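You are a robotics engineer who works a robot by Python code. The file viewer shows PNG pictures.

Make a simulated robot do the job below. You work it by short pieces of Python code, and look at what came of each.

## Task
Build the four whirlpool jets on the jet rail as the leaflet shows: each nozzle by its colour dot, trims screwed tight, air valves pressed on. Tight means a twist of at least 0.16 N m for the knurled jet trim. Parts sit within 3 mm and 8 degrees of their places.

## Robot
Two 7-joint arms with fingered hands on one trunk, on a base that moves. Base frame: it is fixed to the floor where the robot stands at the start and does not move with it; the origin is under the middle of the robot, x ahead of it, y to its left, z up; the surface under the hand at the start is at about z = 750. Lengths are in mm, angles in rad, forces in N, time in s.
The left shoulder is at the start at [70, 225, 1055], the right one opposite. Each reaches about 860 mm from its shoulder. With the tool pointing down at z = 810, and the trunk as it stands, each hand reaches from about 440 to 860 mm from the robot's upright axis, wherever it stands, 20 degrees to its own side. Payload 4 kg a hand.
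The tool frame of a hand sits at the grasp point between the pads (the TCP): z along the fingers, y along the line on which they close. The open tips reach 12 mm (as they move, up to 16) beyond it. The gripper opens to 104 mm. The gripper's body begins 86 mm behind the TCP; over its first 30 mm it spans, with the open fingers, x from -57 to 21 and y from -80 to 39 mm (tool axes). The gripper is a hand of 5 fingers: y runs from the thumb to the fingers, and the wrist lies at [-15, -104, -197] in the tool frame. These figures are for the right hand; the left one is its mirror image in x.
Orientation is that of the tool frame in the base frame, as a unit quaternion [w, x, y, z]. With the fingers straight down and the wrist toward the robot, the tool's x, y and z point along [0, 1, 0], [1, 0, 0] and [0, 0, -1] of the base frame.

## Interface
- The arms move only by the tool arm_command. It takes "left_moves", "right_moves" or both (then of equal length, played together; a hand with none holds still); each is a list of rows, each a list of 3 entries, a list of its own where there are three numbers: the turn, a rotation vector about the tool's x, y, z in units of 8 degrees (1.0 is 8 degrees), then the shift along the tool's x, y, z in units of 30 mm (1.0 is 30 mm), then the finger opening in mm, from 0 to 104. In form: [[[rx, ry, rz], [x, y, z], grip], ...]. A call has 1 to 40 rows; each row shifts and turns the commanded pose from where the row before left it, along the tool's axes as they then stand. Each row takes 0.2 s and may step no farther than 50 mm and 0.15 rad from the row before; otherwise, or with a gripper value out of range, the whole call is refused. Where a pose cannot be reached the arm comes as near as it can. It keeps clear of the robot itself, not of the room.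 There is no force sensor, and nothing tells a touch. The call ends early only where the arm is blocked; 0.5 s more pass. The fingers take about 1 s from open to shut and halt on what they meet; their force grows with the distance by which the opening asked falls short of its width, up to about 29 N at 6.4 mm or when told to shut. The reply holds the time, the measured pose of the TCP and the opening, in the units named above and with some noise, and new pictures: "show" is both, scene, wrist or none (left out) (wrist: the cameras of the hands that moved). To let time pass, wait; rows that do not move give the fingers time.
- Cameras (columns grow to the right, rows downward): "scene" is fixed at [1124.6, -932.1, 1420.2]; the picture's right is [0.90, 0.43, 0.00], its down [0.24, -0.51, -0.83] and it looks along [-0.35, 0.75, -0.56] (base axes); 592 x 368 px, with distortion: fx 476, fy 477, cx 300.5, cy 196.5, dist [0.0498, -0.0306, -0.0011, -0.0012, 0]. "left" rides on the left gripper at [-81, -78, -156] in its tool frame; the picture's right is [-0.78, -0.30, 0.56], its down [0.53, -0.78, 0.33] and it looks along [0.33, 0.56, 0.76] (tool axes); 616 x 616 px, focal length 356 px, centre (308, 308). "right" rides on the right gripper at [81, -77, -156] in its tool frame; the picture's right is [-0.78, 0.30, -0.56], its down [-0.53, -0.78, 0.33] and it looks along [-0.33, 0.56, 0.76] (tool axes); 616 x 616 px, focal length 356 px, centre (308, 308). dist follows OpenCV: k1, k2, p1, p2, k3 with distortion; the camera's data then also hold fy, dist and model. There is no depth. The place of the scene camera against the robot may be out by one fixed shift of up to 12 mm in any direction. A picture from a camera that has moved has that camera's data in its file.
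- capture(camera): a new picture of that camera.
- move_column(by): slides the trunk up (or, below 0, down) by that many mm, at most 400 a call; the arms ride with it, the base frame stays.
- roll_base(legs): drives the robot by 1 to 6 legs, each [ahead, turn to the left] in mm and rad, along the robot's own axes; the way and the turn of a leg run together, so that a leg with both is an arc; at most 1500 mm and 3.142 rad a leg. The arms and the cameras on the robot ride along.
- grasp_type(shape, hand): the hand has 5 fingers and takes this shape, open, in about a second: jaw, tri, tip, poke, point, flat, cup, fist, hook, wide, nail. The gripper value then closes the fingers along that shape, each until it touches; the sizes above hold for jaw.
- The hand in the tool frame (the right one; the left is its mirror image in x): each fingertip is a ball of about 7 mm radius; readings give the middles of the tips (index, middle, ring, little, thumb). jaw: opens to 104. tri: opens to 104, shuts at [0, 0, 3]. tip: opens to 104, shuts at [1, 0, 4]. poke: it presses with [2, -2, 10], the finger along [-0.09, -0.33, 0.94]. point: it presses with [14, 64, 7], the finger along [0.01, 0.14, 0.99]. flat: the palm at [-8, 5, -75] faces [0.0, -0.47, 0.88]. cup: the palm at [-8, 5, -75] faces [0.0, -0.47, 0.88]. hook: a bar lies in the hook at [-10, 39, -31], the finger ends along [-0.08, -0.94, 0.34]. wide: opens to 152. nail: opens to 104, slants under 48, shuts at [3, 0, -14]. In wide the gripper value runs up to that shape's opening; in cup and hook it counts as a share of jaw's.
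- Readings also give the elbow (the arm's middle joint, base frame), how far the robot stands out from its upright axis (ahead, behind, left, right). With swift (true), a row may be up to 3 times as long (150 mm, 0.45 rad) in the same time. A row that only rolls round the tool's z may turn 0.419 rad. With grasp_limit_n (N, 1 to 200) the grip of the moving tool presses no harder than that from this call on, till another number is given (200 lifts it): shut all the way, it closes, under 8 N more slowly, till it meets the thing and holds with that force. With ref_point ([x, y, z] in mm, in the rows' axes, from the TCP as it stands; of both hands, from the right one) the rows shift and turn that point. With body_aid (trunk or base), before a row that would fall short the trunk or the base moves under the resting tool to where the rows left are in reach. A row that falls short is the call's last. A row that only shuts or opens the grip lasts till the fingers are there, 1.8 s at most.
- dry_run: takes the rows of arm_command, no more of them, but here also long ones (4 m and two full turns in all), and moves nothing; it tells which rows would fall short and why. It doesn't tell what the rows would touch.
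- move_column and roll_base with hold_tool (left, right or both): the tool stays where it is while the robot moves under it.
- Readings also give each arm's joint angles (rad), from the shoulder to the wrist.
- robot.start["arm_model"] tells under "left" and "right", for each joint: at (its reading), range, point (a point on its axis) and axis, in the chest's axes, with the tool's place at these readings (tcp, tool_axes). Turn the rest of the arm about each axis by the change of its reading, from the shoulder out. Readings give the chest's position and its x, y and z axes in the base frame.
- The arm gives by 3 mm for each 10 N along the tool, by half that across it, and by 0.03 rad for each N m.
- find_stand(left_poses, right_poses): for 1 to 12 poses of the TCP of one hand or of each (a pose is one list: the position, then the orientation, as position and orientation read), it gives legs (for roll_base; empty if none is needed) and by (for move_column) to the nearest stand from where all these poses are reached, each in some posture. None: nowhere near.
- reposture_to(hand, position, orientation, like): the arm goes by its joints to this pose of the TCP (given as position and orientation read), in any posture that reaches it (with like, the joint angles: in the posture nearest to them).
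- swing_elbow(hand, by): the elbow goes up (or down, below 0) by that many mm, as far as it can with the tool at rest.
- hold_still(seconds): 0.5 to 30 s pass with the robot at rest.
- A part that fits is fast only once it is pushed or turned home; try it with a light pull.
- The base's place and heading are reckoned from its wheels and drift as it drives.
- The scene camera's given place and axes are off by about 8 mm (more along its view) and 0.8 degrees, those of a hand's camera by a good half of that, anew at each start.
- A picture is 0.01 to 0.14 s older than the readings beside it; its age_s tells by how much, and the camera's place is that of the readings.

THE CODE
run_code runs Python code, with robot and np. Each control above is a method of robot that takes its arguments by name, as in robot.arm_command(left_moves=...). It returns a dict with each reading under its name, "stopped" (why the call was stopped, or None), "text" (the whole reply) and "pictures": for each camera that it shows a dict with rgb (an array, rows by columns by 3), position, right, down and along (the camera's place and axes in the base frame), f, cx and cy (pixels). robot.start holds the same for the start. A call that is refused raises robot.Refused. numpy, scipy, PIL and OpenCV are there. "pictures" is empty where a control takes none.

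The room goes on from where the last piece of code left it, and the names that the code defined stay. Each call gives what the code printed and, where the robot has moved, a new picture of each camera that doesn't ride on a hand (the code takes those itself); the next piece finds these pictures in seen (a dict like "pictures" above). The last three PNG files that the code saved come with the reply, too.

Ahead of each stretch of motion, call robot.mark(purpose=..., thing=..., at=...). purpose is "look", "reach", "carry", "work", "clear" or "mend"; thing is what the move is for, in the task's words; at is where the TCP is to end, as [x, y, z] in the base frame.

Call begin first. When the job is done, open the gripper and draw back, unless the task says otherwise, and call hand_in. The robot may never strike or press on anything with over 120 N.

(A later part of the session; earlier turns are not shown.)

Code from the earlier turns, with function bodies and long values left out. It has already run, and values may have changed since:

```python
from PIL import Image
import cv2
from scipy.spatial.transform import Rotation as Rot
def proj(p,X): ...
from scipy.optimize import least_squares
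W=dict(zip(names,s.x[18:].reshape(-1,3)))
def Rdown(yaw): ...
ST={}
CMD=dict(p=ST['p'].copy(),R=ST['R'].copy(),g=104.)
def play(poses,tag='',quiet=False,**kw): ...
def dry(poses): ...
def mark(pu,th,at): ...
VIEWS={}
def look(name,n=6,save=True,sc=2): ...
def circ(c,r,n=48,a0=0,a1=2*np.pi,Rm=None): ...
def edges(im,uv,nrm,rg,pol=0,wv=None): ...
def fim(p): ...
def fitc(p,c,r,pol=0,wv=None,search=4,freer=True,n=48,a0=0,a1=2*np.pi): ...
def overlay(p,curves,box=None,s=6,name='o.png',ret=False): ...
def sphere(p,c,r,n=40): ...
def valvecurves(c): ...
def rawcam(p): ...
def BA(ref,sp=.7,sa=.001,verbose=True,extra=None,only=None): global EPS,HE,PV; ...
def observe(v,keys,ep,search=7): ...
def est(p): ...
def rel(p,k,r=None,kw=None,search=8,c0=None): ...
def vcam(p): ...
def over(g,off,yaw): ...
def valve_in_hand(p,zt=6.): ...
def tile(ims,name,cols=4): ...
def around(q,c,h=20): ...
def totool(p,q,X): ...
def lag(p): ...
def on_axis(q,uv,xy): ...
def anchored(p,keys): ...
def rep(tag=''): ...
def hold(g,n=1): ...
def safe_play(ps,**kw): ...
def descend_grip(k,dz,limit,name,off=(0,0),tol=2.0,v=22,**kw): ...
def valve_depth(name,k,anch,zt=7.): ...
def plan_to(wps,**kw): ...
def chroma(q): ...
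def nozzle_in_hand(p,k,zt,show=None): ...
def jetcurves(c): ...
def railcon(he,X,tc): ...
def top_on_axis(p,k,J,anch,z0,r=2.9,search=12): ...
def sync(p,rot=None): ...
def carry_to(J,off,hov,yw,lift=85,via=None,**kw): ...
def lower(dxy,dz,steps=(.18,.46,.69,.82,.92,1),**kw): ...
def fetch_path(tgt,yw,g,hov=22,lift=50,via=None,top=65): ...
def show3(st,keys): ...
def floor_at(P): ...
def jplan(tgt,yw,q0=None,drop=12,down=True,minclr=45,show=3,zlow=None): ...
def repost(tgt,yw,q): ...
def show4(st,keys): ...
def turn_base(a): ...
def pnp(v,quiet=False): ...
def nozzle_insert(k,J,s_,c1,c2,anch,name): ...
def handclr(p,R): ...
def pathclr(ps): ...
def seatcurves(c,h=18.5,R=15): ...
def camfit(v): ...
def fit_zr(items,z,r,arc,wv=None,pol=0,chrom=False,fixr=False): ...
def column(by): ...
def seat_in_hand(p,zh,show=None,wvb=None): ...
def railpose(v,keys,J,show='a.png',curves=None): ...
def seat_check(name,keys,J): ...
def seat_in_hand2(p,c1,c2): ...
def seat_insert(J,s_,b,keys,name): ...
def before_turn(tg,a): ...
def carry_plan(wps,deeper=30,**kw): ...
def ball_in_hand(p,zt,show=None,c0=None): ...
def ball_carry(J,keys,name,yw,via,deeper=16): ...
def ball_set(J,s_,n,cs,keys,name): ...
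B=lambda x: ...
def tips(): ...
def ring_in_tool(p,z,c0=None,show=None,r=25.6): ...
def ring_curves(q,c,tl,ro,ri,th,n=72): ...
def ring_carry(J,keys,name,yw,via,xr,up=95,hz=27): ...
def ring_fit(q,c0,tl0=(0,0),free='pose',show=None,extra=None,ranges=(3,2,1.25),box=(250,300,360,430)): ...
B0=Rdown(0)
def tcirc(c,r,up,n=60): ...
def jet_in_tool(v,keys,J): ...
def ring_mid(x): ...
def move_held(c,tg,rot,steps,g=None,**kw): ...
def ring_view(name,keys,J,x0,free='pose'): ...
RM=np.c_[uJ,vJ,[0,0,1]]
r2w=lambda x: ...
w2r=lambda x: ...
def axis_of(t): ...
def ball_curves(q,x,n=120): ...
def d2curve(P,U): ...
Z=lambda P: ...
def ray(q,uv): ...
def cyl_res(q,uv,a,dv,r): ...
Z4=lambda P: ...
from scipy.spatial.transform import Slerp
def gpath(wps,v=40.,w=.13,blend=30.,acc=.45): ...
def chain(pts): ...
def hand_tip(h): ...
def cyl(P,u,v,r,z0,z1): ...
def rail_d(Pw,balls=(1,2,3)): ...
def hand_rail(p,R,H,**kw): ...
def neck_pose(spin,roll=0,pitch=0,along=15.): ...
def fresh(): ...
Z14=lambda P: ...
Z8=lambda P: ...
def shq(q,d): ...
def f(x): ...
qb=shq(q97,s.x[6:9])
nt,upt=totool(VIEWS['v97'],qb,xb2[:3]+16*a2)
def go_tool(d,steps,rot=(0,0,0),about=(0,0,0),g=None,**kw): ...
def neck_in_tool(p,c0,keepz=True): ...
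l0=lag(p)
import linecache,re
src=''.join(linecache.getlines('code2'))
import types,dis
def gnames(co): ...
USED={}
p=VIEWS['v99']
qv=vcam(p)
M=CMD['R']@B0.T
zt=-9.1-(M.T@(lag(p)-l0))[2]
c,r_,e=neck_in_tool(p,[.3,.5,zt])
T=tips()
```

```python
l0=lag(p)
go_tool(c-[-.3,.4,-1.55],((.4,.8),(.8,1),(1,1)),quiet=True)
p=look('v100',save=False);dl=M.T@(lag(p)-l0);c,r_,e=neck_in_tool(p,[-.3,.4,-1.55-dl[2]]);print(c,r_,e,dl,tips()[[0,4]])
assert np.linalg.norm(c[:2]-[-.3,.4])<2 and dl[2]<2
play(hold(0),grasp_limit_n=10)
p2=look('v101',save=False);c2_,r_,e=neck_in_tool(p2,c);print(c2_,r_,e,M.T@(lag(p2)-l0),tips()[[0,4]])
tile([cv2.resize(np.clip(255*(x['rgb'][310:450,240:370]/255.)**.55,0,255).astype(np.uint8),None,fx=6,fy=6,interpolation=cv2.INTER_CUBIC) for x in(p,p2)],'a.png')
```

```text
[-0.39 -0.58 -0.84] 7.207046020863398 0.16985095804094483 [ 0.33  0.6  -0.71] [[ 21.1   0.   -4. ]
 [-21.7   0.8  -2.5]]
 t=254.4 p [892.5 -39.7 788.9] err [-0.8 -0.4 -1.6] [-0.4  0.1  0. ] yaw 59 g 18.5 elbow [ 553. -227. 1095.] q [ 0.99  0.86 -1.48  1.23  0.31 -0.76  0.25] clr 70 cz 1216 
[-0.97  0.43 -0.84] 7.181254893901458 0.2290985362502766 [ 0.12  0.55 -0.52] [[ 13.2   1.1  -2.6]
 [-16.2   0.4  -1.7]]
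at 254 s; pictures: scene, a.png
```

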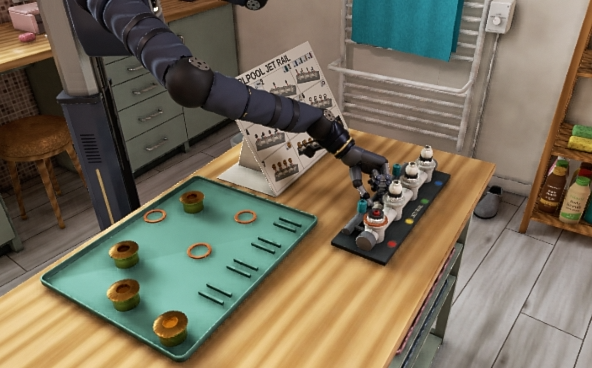

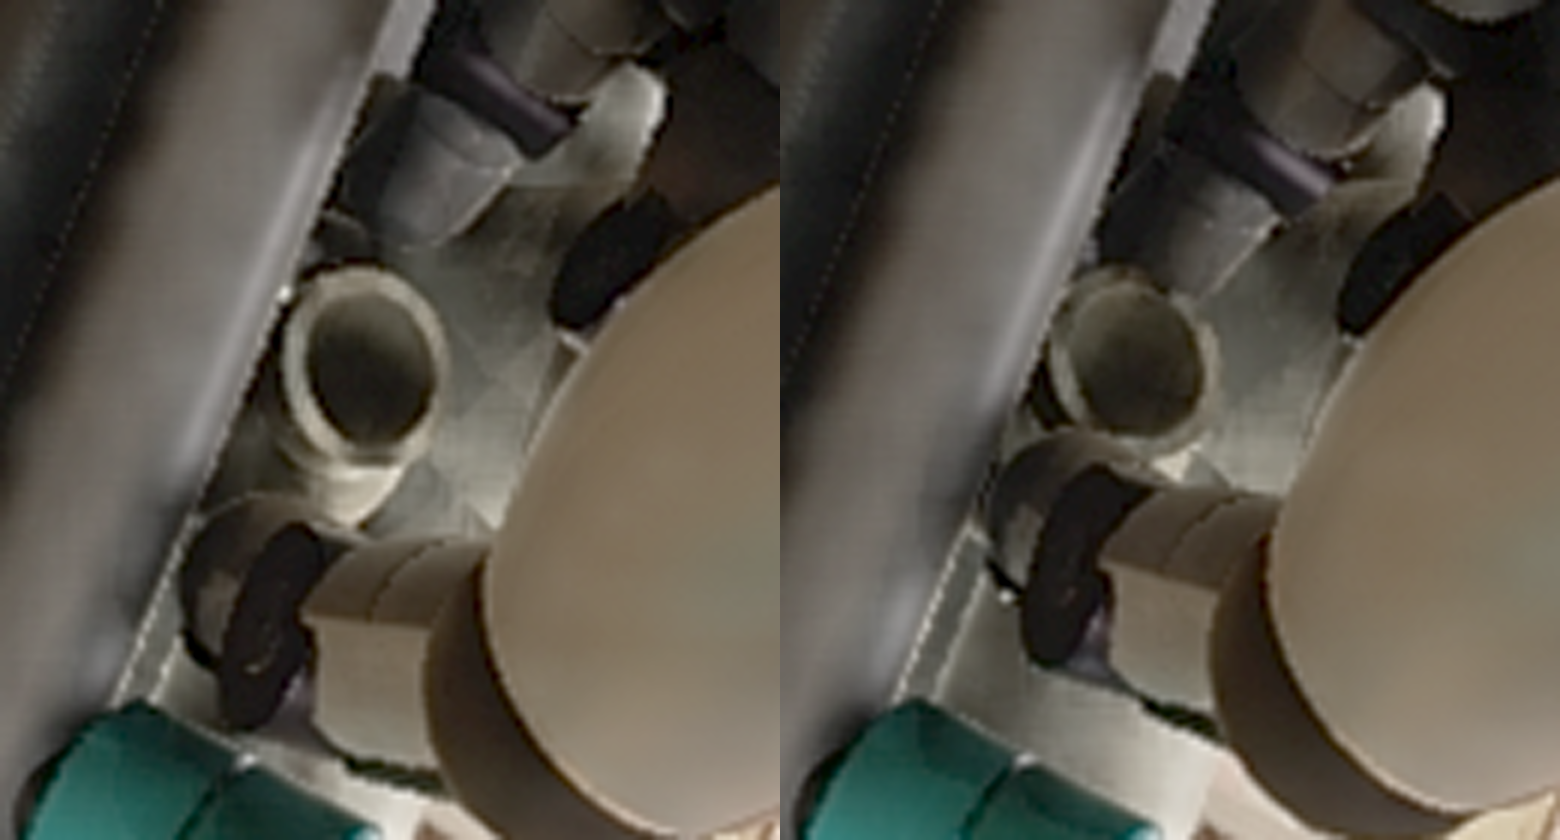

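```python
t=CMD['p'].copy();rv=lambda x:np.array(x,float)@RM.T
play([(t+rv(d),CMD['R'],0) for d in ((-.3,.2,2),(-.8,.8,5.5),(-1.3,1.8,9),(-1.5,2.4,10.5))])
p=look('v102',save=False);c3_,r_,e=neck_in_tool(p,c);print(c3_,r_,e,M.T@(lag(p)-l0),tips()[[0,4]])
tile([cv2.resize(np.clip(255*(x['rgb'][310:450,240:370]/255.)**.55,0,255).astype(np.uint8),None,fx=6,fy=6,interpolation=cv2.INTER_CUBIC) for x in(p2,p)],'a.png')
```

```text
t=255.6 p [890.3 -40.3 800.4] err [-0.4  0.1 -0.6] [-0.4  0.2 -0.1] yaw 58 g 15.4 elbow [ 553. -232. 1098.] q [ 1.    0.89 -1.47  1.27  0.33 -0.78  0.24] clr 75 cz 1216 
[-0.21  0.67 -0.84] 7.074378931007586 0.18252429122480832 [-0.35 -0.41 -0.01] [[ 12.6   0.7  -3.9]
 [-15.6  -0.5  -3.5]]
at 256 s; pictures: scene, a.png
```

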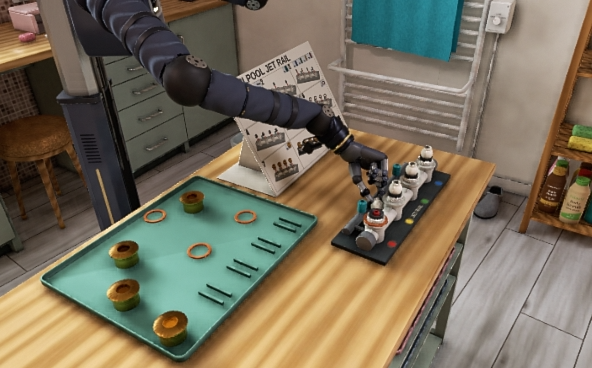

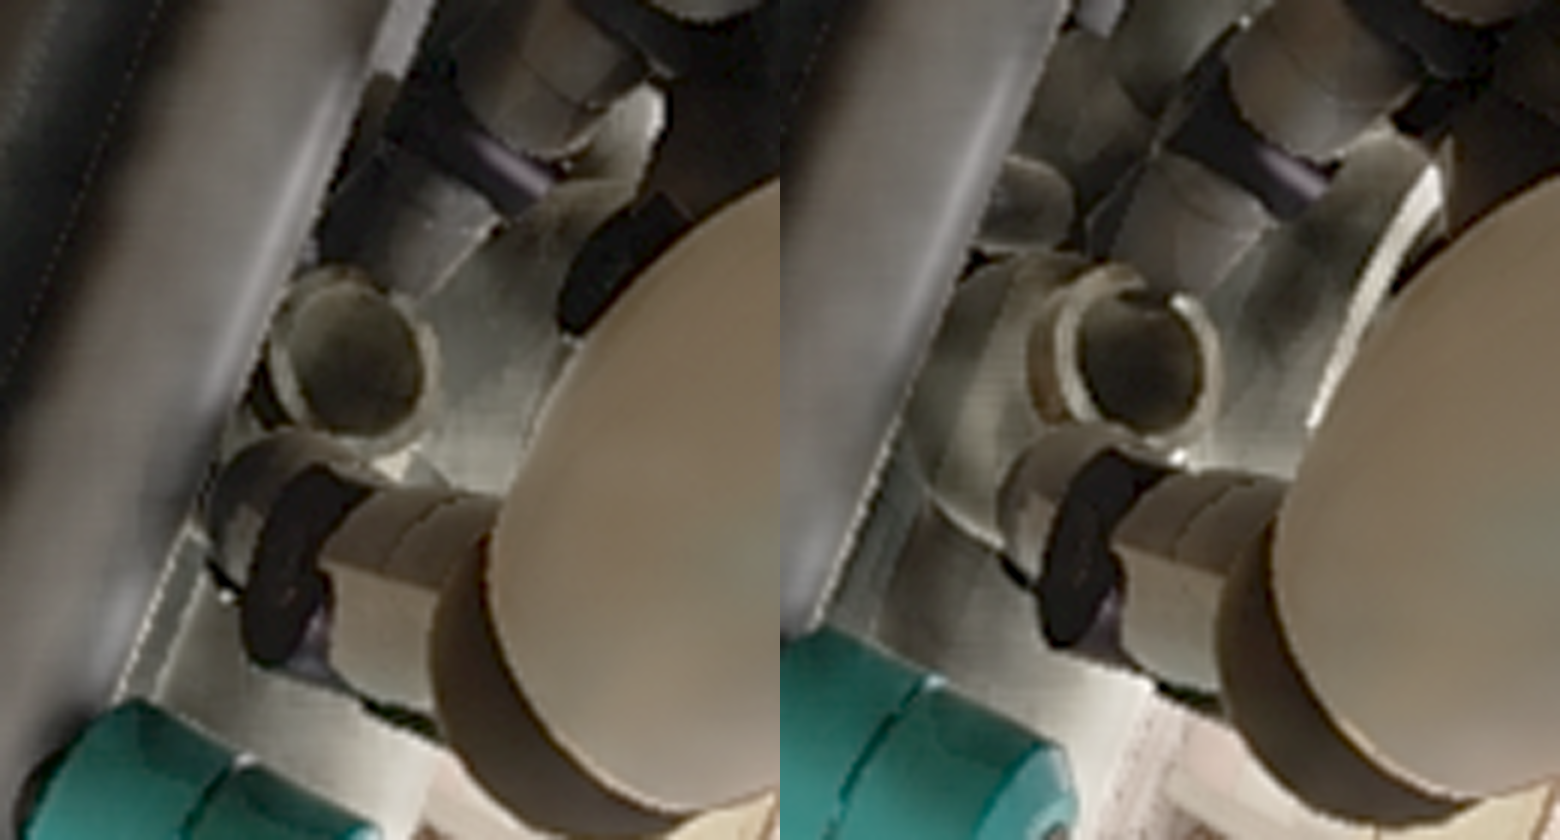

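```python
t=CMD['p'].copy()
play([(t+rv(d),CMD['R'],0) for d in ((-.5,2,3),(-1.5,6,9),(-2.5,11,17),(-3,15,26),(-3,17,32))])
p3=look('v103',save=False);c4_,r_,e=neck_in_tool(p3,c);print(c4_,r_,e,M.T@(lag(p3)-l0),tips()[[0,4]])
tile([cv2.resize(np.clip(255*(x['rgb'][310:450,240:370]/255.)**.55,0,255).astype(np.uint8),None,fx=6,fy=6,interpolation=cv2.INTER_CUBIC) for x in(p,p3)],'a.png')
for z in (-1,-3): ball_in_hand(p3,z,c0=[0,.6,z],show='b.png')
```

```text
t=257.0 p [873.  -40.7 830.2] err [-0.5  0.2 -2.8] [-0.4  0.  -0.1] yaw 58 g 15.5 elbow [ 551. -250. 1111.] q [ 1.02  0.96 -1.45  1.43  0.35 -0.87  0.22] clr 75 cz 1216 
[-0.34  1.3  -0.84] 7.090625370942818 0.13082996021255336 [ 0.66  0.08 -0.84] [[ 12.6   0.7  -3.9]
 [-15.2   1.7  -2.2]]
neck [-0.25  1.22 -1.  ] r 7.10 e 0.13 centre [ -0.85   0.94 -17.  ] e 0.17 tilt [2.14 1.02]
neck [ 0.75  0.24 -3.  ] r 7.18 e 0.13 centre [  0.07   0.26 -19.  ] e 0.16 tilt [ 2.45 -0.08]
at 257 s; pictures: scene, a.png, b.png
```

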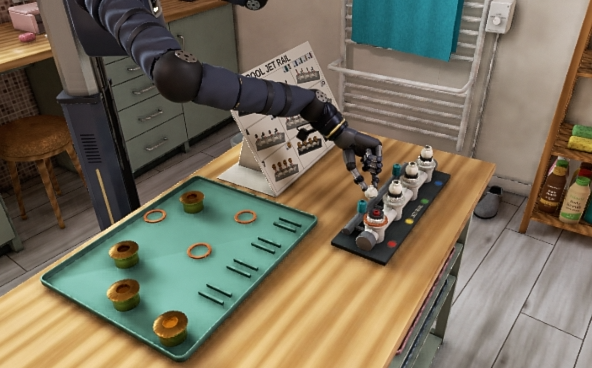

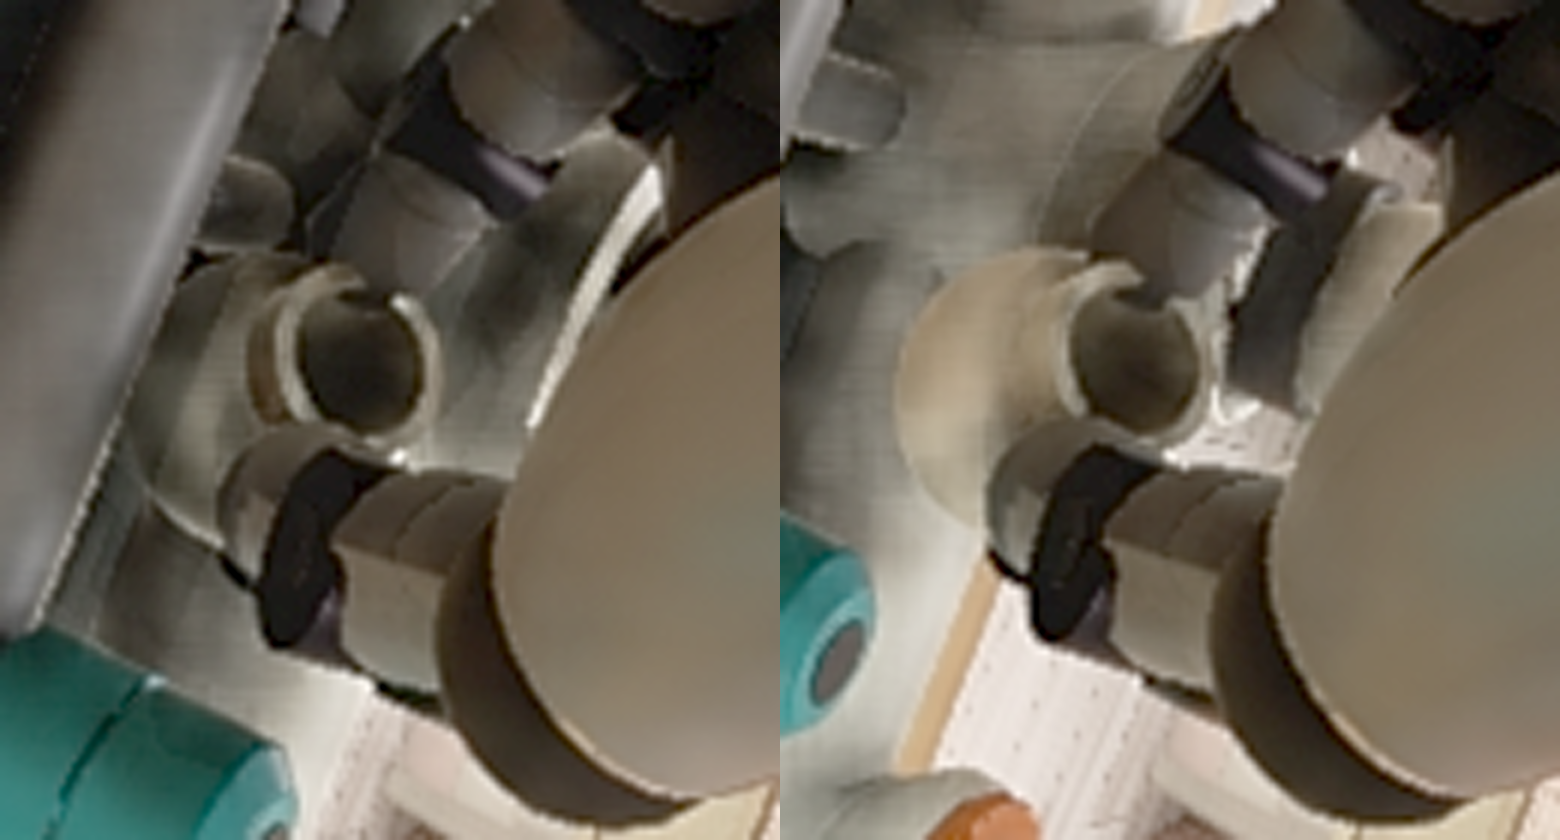

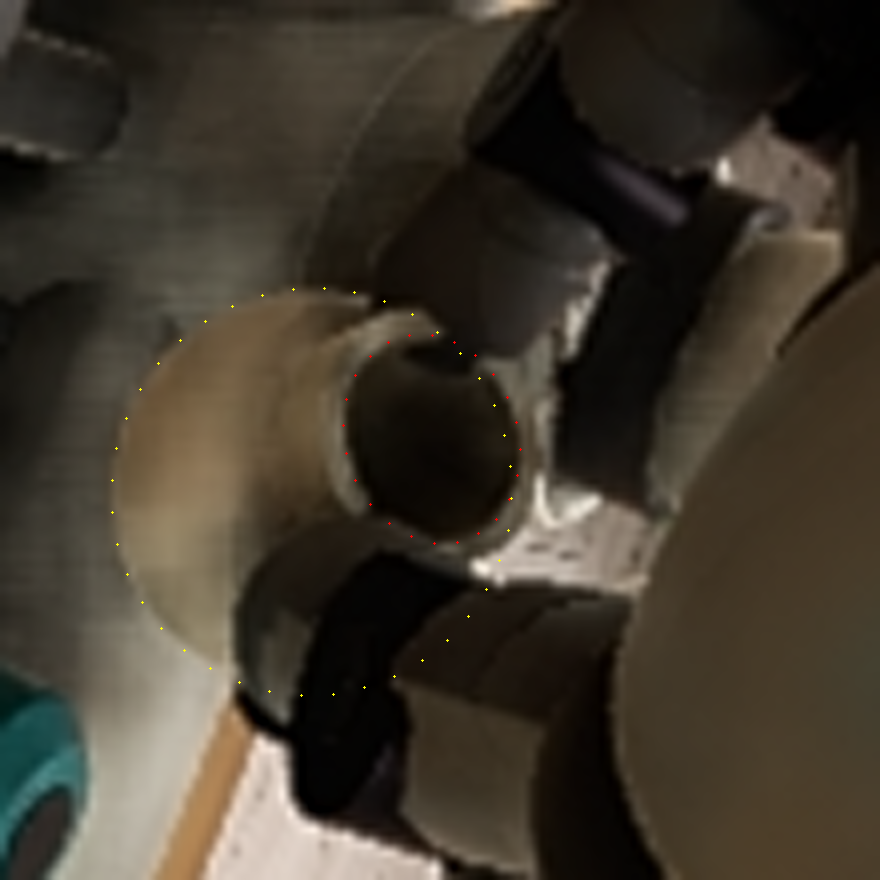

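```python
c1=np.array([.1,.85,-1.7]);c2=c1-[.6,.2,16];yw=.25
t=CMD['p'].copy();bot=c2-[0,0,11];tg=over(W['J1'],bot,yw);R1=Rdown(yw);Rm_=lambda s:Slerp([0,1],Rot.from_matrix([CMD['R'],R1]))(s).as_matrix()
ps=gpath([(t+[-2,-8,38],Rm_(.25),0),(tg+[-8,14,38],Rm_(.95),0),(tg+[0,0,17],R1,0)],v=25,w=.1,blend=18,acc=.35)
def held_d(a_,b_):
    D=rail_d((a_+(b_@B0.T)@c2)[None]);return min(v[0] for v in D.values())-14.7
print(len(ps),[round(held_d(a_,b_)) for a_,b_,c_ in ps],min(min(v[1] for v in hand_rail(a_,b_,hand_tip(15)).values()) for a_,b_,c_ in ps),pathclr(ps))
assert dry(ps+[(tg,R1,0)]).startswith('every row')
play(ps);p=look('v104',save=False);print(lag(p))
n,cs=ball_in_hand(p,c1[2],c0=c1);s_=railpose('v104','V1','J1',show='b.png',curves=[circ(n,7.3,24),sphere(vcam(p),cs,14.7)])
```

```text
14 [12, 16, 24, 30, 32, 33, 35, 36, 31, 28, 26, 23, 13, 6] 25.0 83.4330801402315
 t=260.3 p [ 920.8 -138.7  865.9] err [-0.6 -0.3 -0.8] [-0.5 -0.1  0.2] yaw 15 g 15.5 elbow [ 538. -286. 1132.] q [ 1.01  1.08 -1.17  1.03  1.24 -0.73  0.25] clr 177 cz 1217 
[-0.62 -0.58  0.08]
neck [ 0.29  1.03 -1.7 ] r 7.27 e 0.12 centre [ -0.62   0.5  -17.7 ] e 0.15 tilt [3.26 1.88]
v104  V1(0.2,1.6 r4.46 e0.08)
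pnp shift [-0.21 -1.56 -0.01] res px [0. 0.]
J1 in tool [  0.98   2.97 -45.76]
at 260 s; pictures: scene, b.png
```

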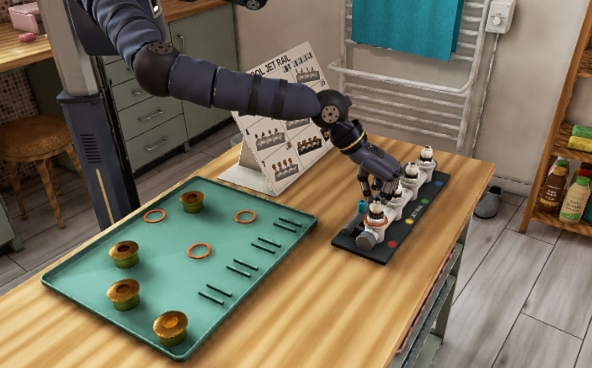

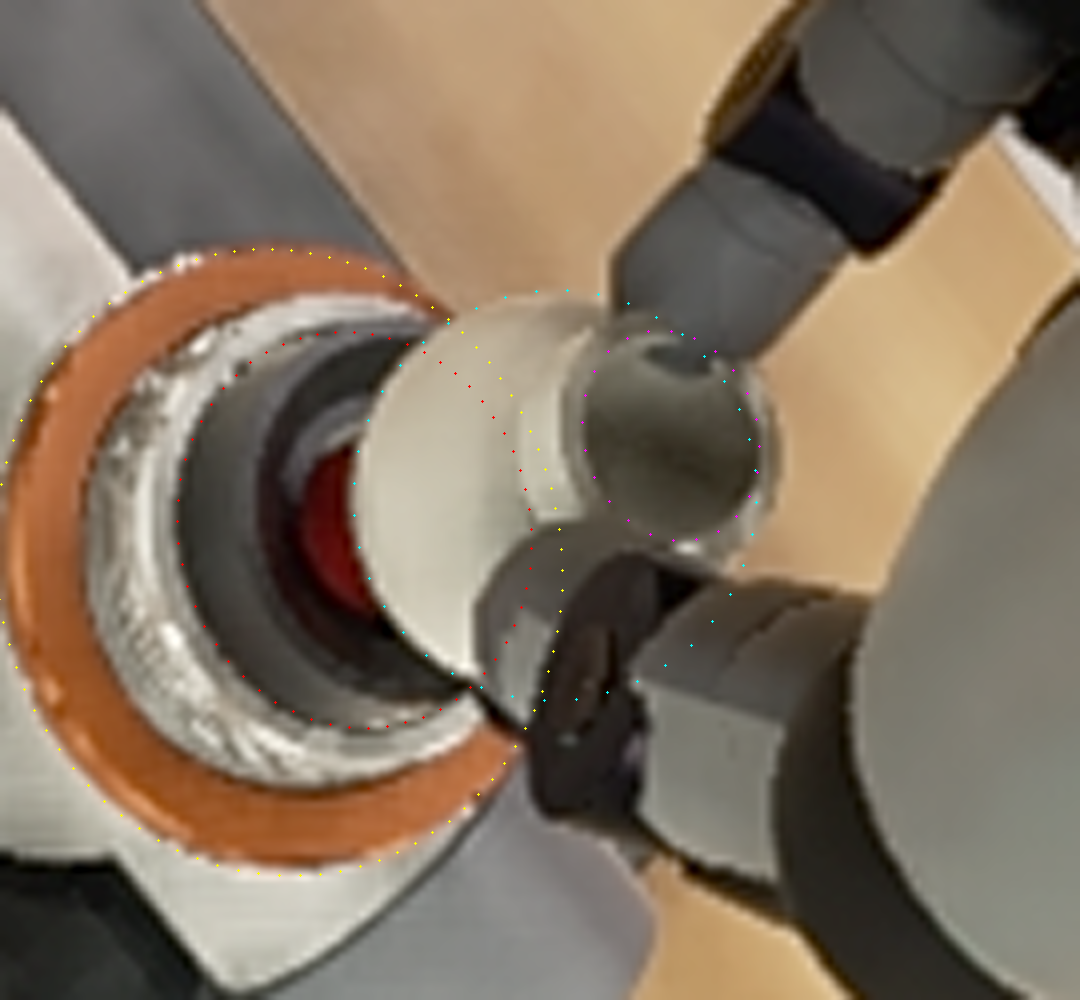

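```python
l0=lag(p);bot=cs-[0,0,11];d=s_-[.3,.2,0]-bot;d[2]+=5.4
go_tool(d,((.12,.45),(.4,.9),(.72,1),(.92,1),(1,1)),rot=np.radians([1.6,-.8,0]),about=cs)
p=look('v105',save=False);print('lag change',lag(p)-l0);n2,cs2=ball_in_hand(p,n[2],c0=n);s2,up=jet_in_tool('v105','V1','J1');dd=cs2-s2;h=dd@up;print('centre over rim',h,'off',dd-h*up,'lean',np.degrees((n2-cs2)/16-up)[:2])
qv=vcam(p);qv['rgb']=np.clip(255*(p['rgb']/255.)**.7,0,255).astype(np.uint8);overlay(qv,[tcirc(s2,15.9,up),circ(n2,7.3,24),sphere(qv,cs2,14.7)],box=[215,315,350,440],s=8,name='b.png')
```

```text
t=261.6 p [ 921.6 -138.   856. ] err [-0.4 -1.6  1. ] [-0.5  0.1  0.2] yaw 15 g 15.5 elbow [ 538. -283. 1126.] q [ 0.99  1.06 -1.15  1.    1.28 -0.69  0.22] clr 173 cz 1217 
lag change [ 0.08 -1.18  1.64]
neck [-3.97  0.49 -1.7 ] r 7.21 e 0.27 centre [ -0.49   0.68 -17.7 ] e 0.12 tilt [-12.44  -0.66]
v105  V1(0.1,0.9 r4.47 e0.10)
pnp shift [-0.09 -0.9  -0.  ] res px [0. 0.]
J1 in tool [ -0.61   0.62 -35.76] up [0.01 0.02 1.  ]
centre over rim 18.06176857596133 off [-0.06 -0.3   0.01] lean [-13.   -1.8]
at 262 s; pictures: scene, b.png
```

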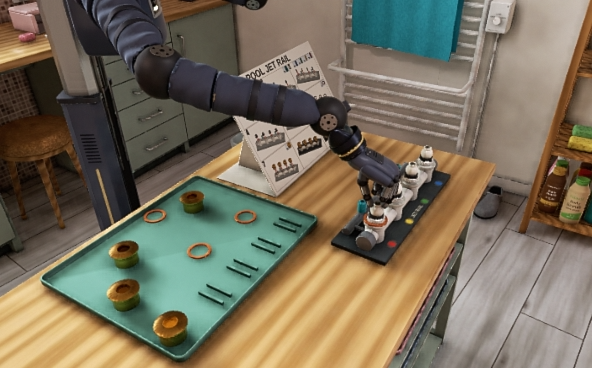

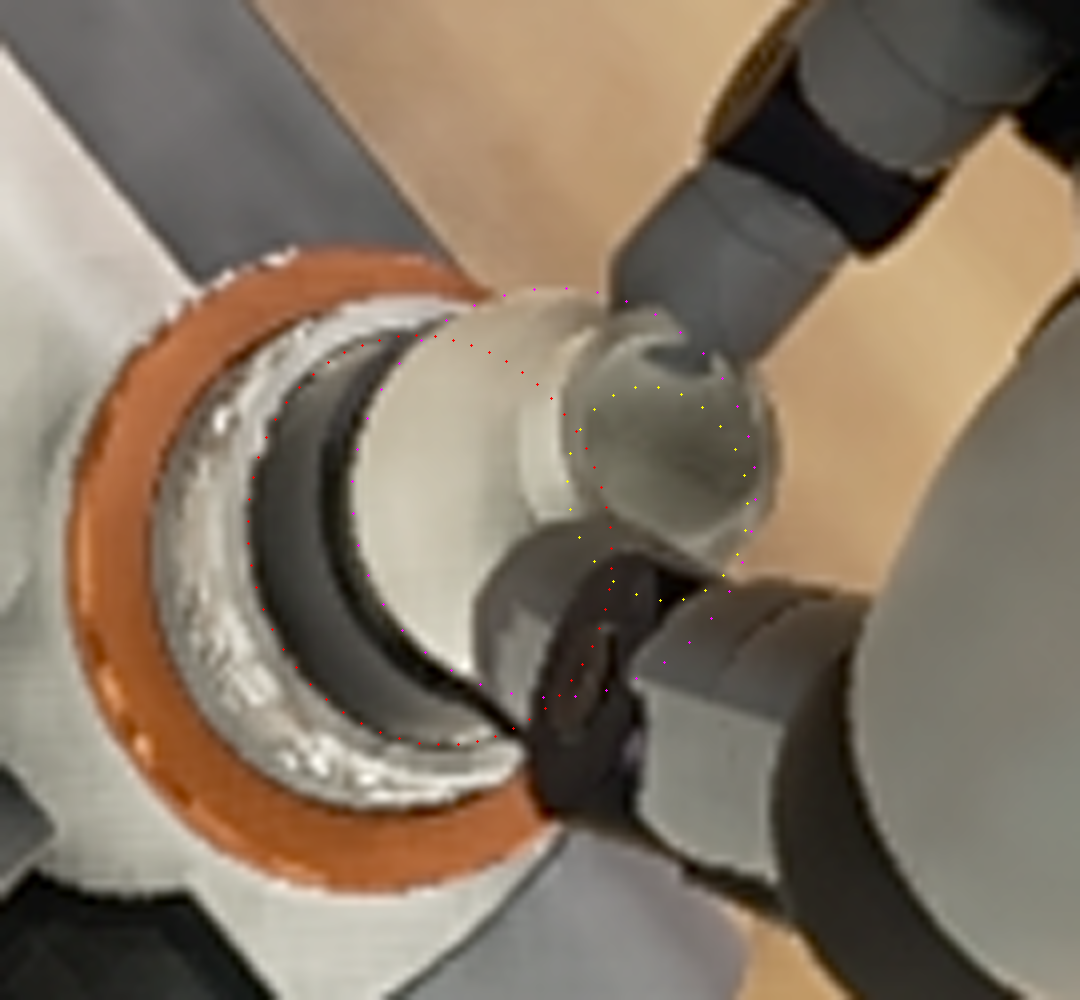

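```python
go_tool([0,0,-1.4],((1,1),),quiet=True)
mark('clear','white eyeball',CMD['p']+[0,0,30])
play(hold(34),quiet=True)
p=look('v106',save=False);s2,up=jet_in_tool('v106','V1','J1');n3,cs3=ball_in_hand(p,s2[2]+32.2,c0=s2+32.2*up);dd=cs3-s2;h=dd@up;print('off',dd-h*up,'lean',np.degrees((n3-cs3)/16-up)[:2],tips())
qv=vcam(p);qv['rgb']=np.clip(255*(p['rgb']/255.)**.7,0,255).astype(np.uint8);overlay(qv,[tcirc(s2,15.9,up),tcirc(s2+32.2*up,7.3,up,24),sphere(qv,s2+16.2*up,14.7)],box=[215,315,350,440],s=8,name='b.png')
```

```text
v106  V1(0.7,1.5 r4.50 e0.11)
pnp shift [-0.64 -1.46 -0.02] res px [0. 0.]
J1 in tool [ -0.54   0.8  -32.49] up [0.01 0.02 1.  ]
neck [ 0.98  0.23 -0.29] r 7.28 e 0.18 centre [  0.37   0.13 -16.29] e 0.15 tilt [2.2  0.35]
off [ 0.75 -0.99  0.01] lean [ 1.66 -0.77] [[ 23.2  -0.2  -3.8]
 [ -4.   -8.   48.3]
 [ -7.  -24.2  58.4]
 [ -9.1 -36.3  62.9]
 [-25.8   0.   -3.6]]
at 264 s; pictures: scene, b.png
```

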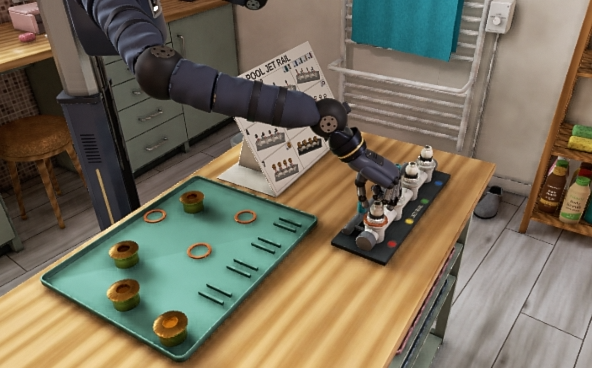

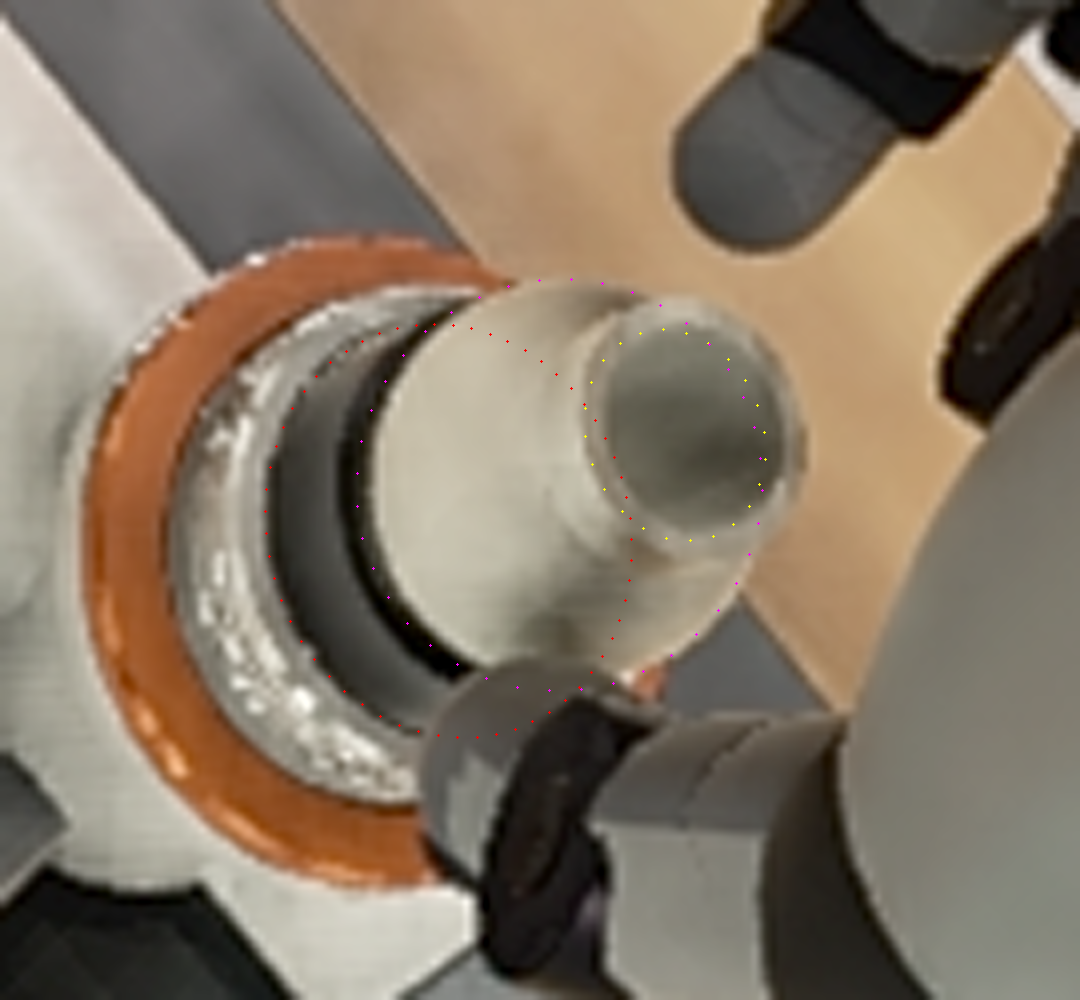

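```python
def ball_height(v,keys,J):
    p=VIEWS[v];q=vcam(p);s2,up=totool(p,pnp(v,quiet=True),W[J]);im=fim(q)
    c=s2.copy()
    for rg in (2.5,1.5):
        C=tcirc(c,15.8,up,120);S=proj(q,C);u0=proj(q,c)[0];nr=(S-u0)/np.linalg.norm(S-u0,axis=1)[:,None];mm=(nr[:,0]<-.25)
        d,g=edges(im,S[mm],nr[mm],rg,1);E=S[mm]+d[:,None]*nr[mm]
        s=least_squares(lambda x:((proj(q,tcirc(np.r_[x,c[2]],15.8,up,120))[mm]-E)*nr[mm]).sum(1),c[:2],loss='cauchy',f_scale=.3);c[:2]=s.x
    cs=c+16.2*up
    for rg in (3,1.5):
        S=proj(q,sphere(q,cs,14.7,120));u0=proj(q,cs)[0];nr=(S-u0)/np.linalg.norm(S-u0,axis=1)[:,None];mm=(nr[:,0]<-.25)
        d,g=edges(im,S[mm],nr[mm],rg,-1);E=S[mm]+d[:,None]*nr[mm]
        s2_=least_squares(lambda x:((proj(q,sphere(q,np.r_[x,cs[2]],14.7,120))[mm]-E)*nr[mm]).sum(1),cs[:2],loss='cauchy',f_scale=.3);cs[:2]=s2_.x
    D=cs-q['position'];D/=np.linalg.norm(D);A=np.c_[up,-D];h,_=np.linalg.lstsq(A,q['position']-c,rcond=None)[0]
    print(v,J,'rim shift',(c-s2)[:2],'height %.2f'%h,'miss %.2f'%np.linalg.norm(np.cross(c+h*up-q['position'],D)),'e %.2f %.2f'%(np.median(abs(s.fun)),np.median(abs(s2_.fun))))
for v,J in (('v66b','J4'),('v74b','J3'),('v78b','J2'),('v82b','J1'),('v106','J1'),('v106','J2'),('v95','J2')):
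    try: ball_height(v,'',J)
    except Exception as e: print(v,e)
```

```text
v66b J4 rim shift [-0.88  0.21] height 16.80 miss 0.78 e 0.54 0.07
v74b J3 rim shift [-0.24  0.27] height 16.24 miss 0.13 e 0.57 0.09
v78b J2 rim shift [-0.5   0.27] height 17.15 miss 0.74 e 0.42 0.08
v82b J1 rim shift [-0.17  0.32] height 17.23 miss 0.36 e 0.23 0.13
v106 J1 rim shift [-0.1   0.32] height 18.56 miss 0.32 e 0.26 0.09
v106 J2 rim shift [-0.23  0.94] height 17.16 miss 0.94 e 0.34 0.21
v95 J2 rim shift [-0.36  0.82] height 16.89 miss 0.78 e 0.24 0.25
at 264 s; pictures: none, as the robot has not moved
```

```python
g=dict(qb);g['rgb']=np.clip(255*(VIEWS['v97']['rgb']/255.)**.6,0,255).astype(np.uint8);ims=[]
for J,box in (('J1',[250,470,335,565]),('J4',[410,85,510,180])):
    c=W[J];cs_=[tcirc(c,19,[0,0,1],90),tcirc(c+[0,0,6.7],15.8,[0,0,1],90),tcirc(c-[0,0,12],26,[0,0,1],90),tcirc(c+[0,0,10],5,[0,0,1],30),np.vstack([sphere(g,c+[0,0,16.5],14.7,60),tcirc(c+[0,0,32.5],9.4,[0,0,1],30)])]
    ims.append(overlay(g,cs_,box=box,s=10,ret=True))
Image.fromarray(np.hstack(ims)).save('a.png')
```

```text
at 264 s; pictures: a.png
```

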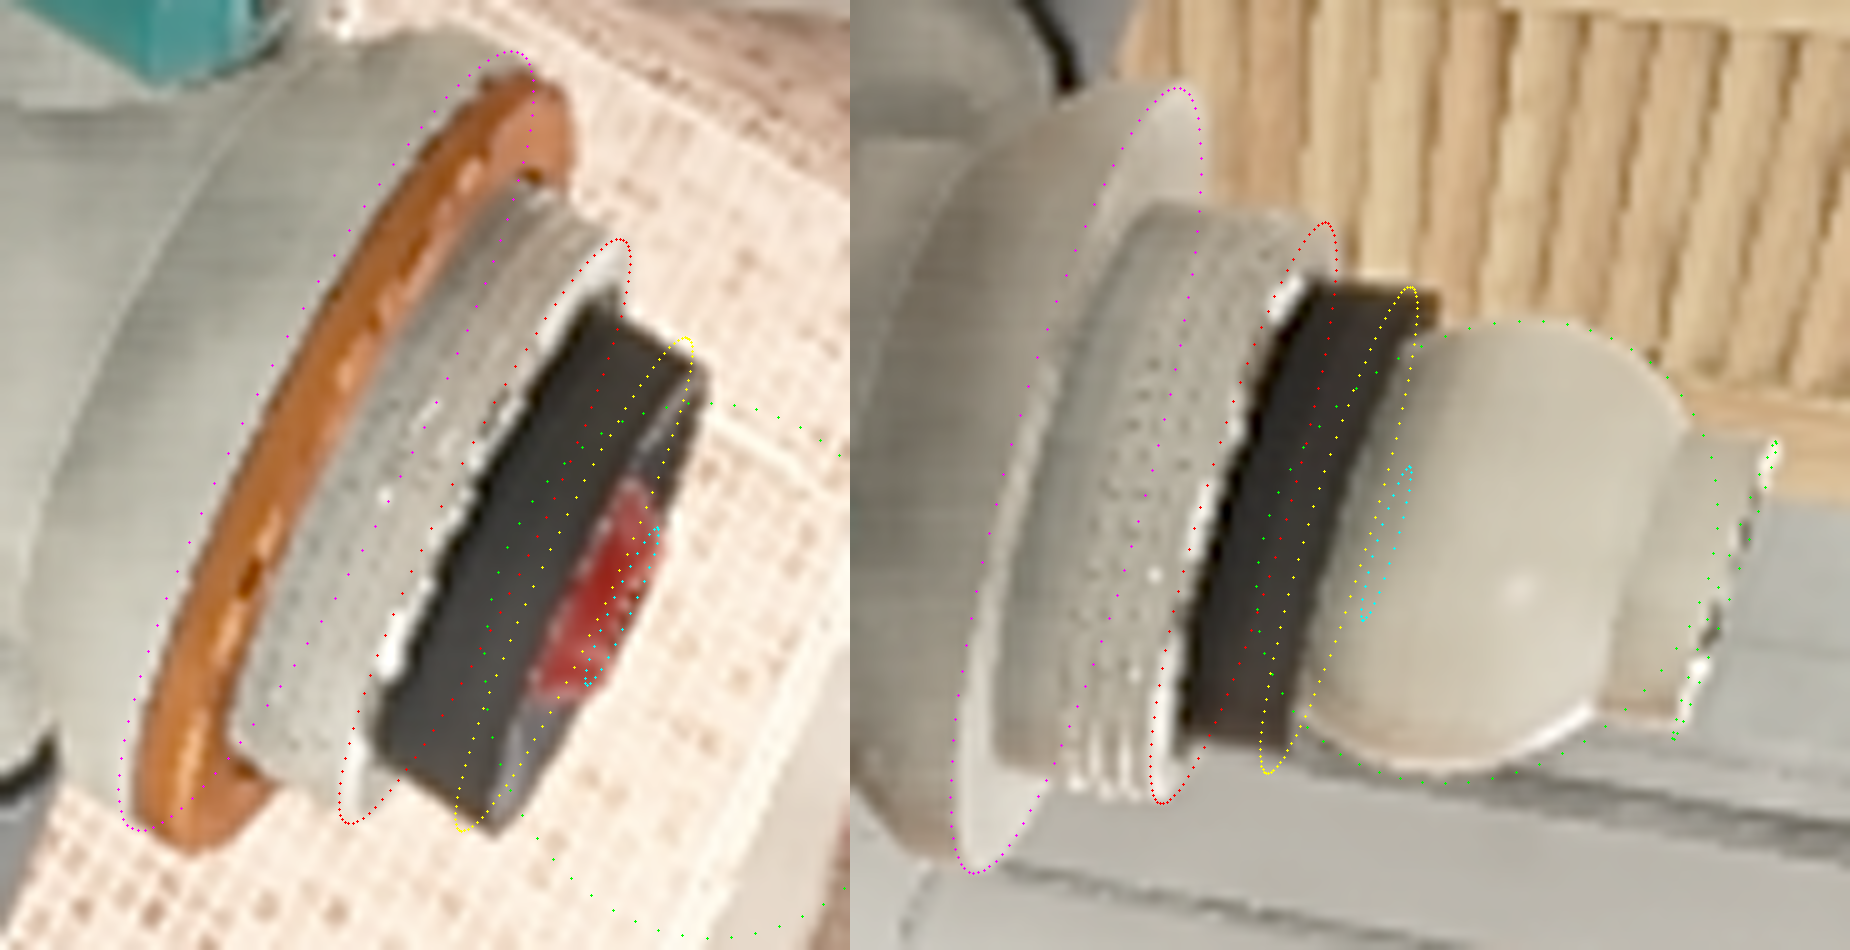

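```python
ims=[]
for v in ('v87','v89'):
    g=vcam(VIEWS[v]);g['rgb']=np.clip(255*(VIEWS[v]['rgb']/255.)**.42,0,255).astype(np.uint8)
    ims.append(overlay(g,[np.zeros((1,3))],box=[305,240,405,390],s=8,ret=True))
Image.fromarray(np.hstack(ims)).save('a.png')
def onY(q,u,v,Y):
    d=ray(q,u,v);return q['position']+d*(Y-q['position'][1])/d[1]
q=vcam(VIEWS['v87'])
for Y in (-3,-1,1): print(Y,onY(q,340.3,353.3,Y),onY(q,349,357,Y))
```

```text
-3 [ 4.86 -3.   27.95] [ 0.44 -3.   36.27]
-1 [ 2.79 -1.   31.12] [-1.52 -1.   39.24]
1 [ 0.72  1.   34.3 ] [-3.48  1.   42.22]
at 264 s; pictures: a.png
```

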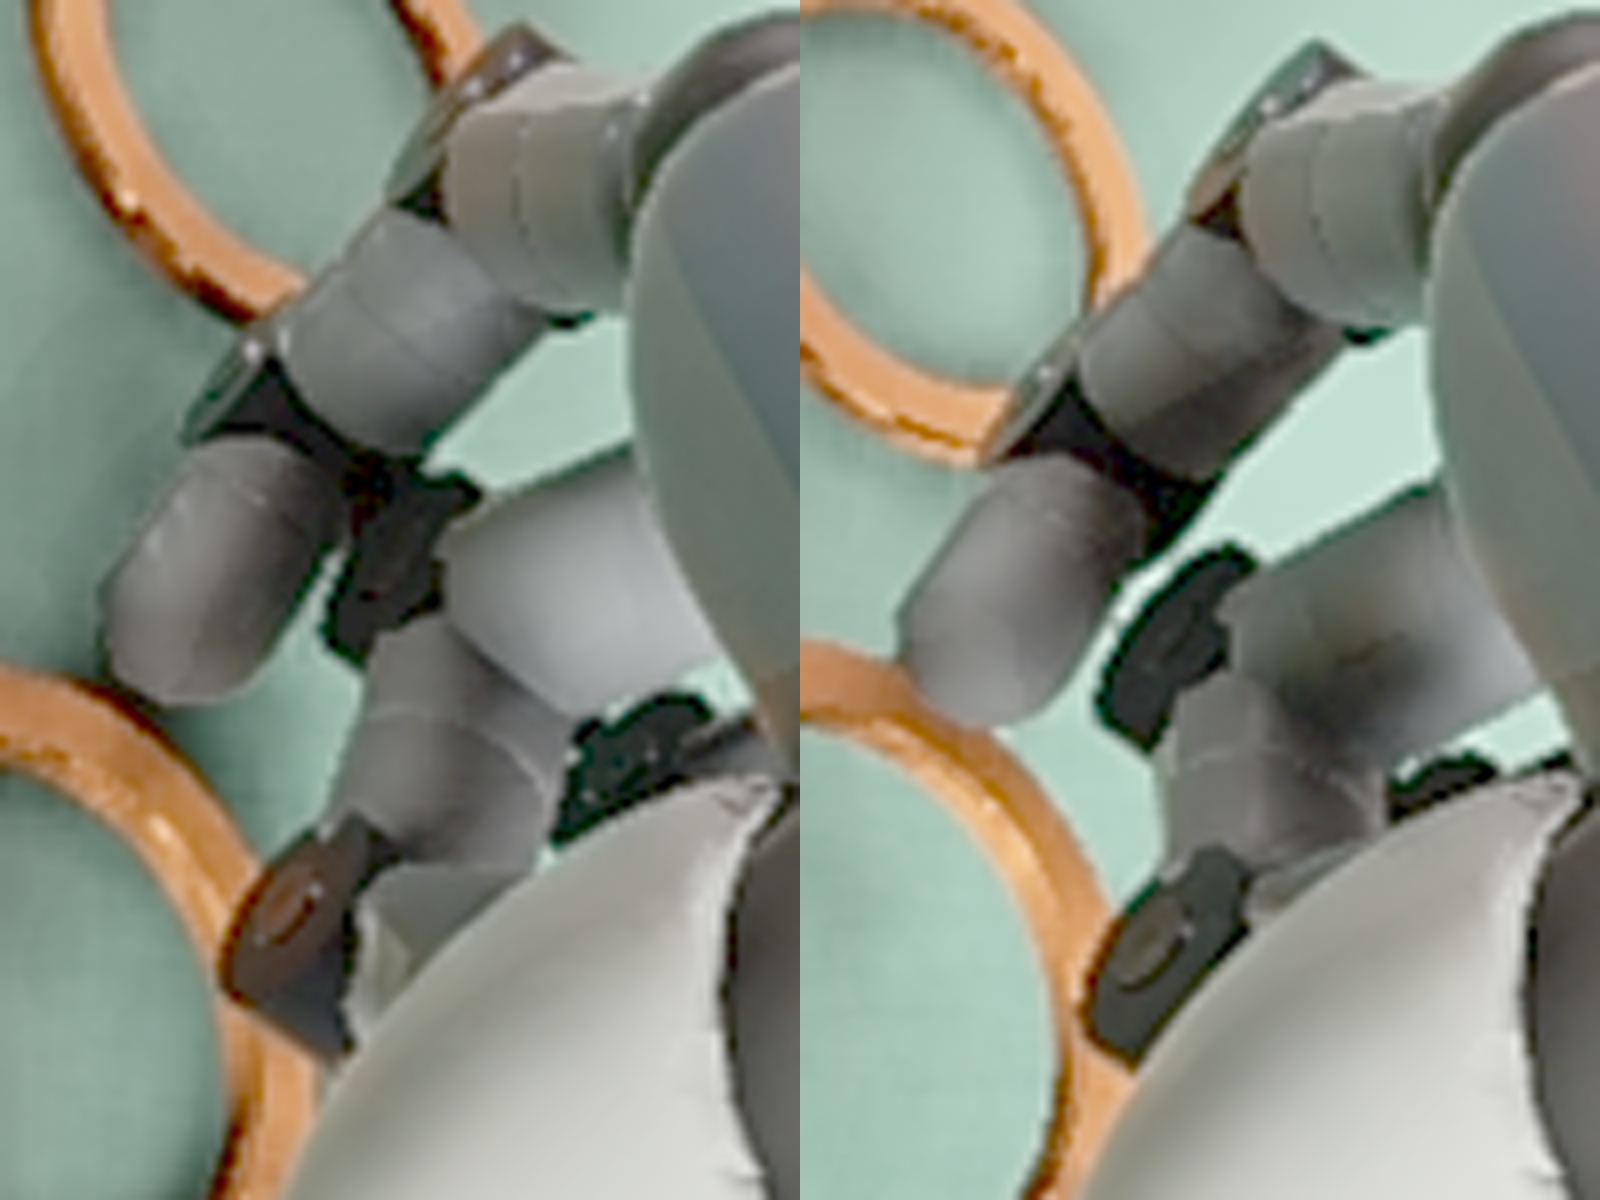

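```python
ims=[]
for v in ('v75','v87'):
    g=vcam(VIEWS[v]);g['rgb']=np.clip(255*(VIEWS[v]['rgb']/255.)**.45,0,255).astype(np.uint8)
    T=[[28,9.3,-4],[28,-9,-4],[-28,.3,-3]] if v=='v75' else [[32.2,.7,12.4],[-32.2,1.4,14]]
    ims.append(overlay(g,[sphere(g,np.array(t_,float),7,24) for t_ in T],box=[255,240,375,490],s=6,ret=True))
Image.fromarray(np.hstack(ims)).save('a.png')
```

```text
at 264 s; pictures: a.png
```

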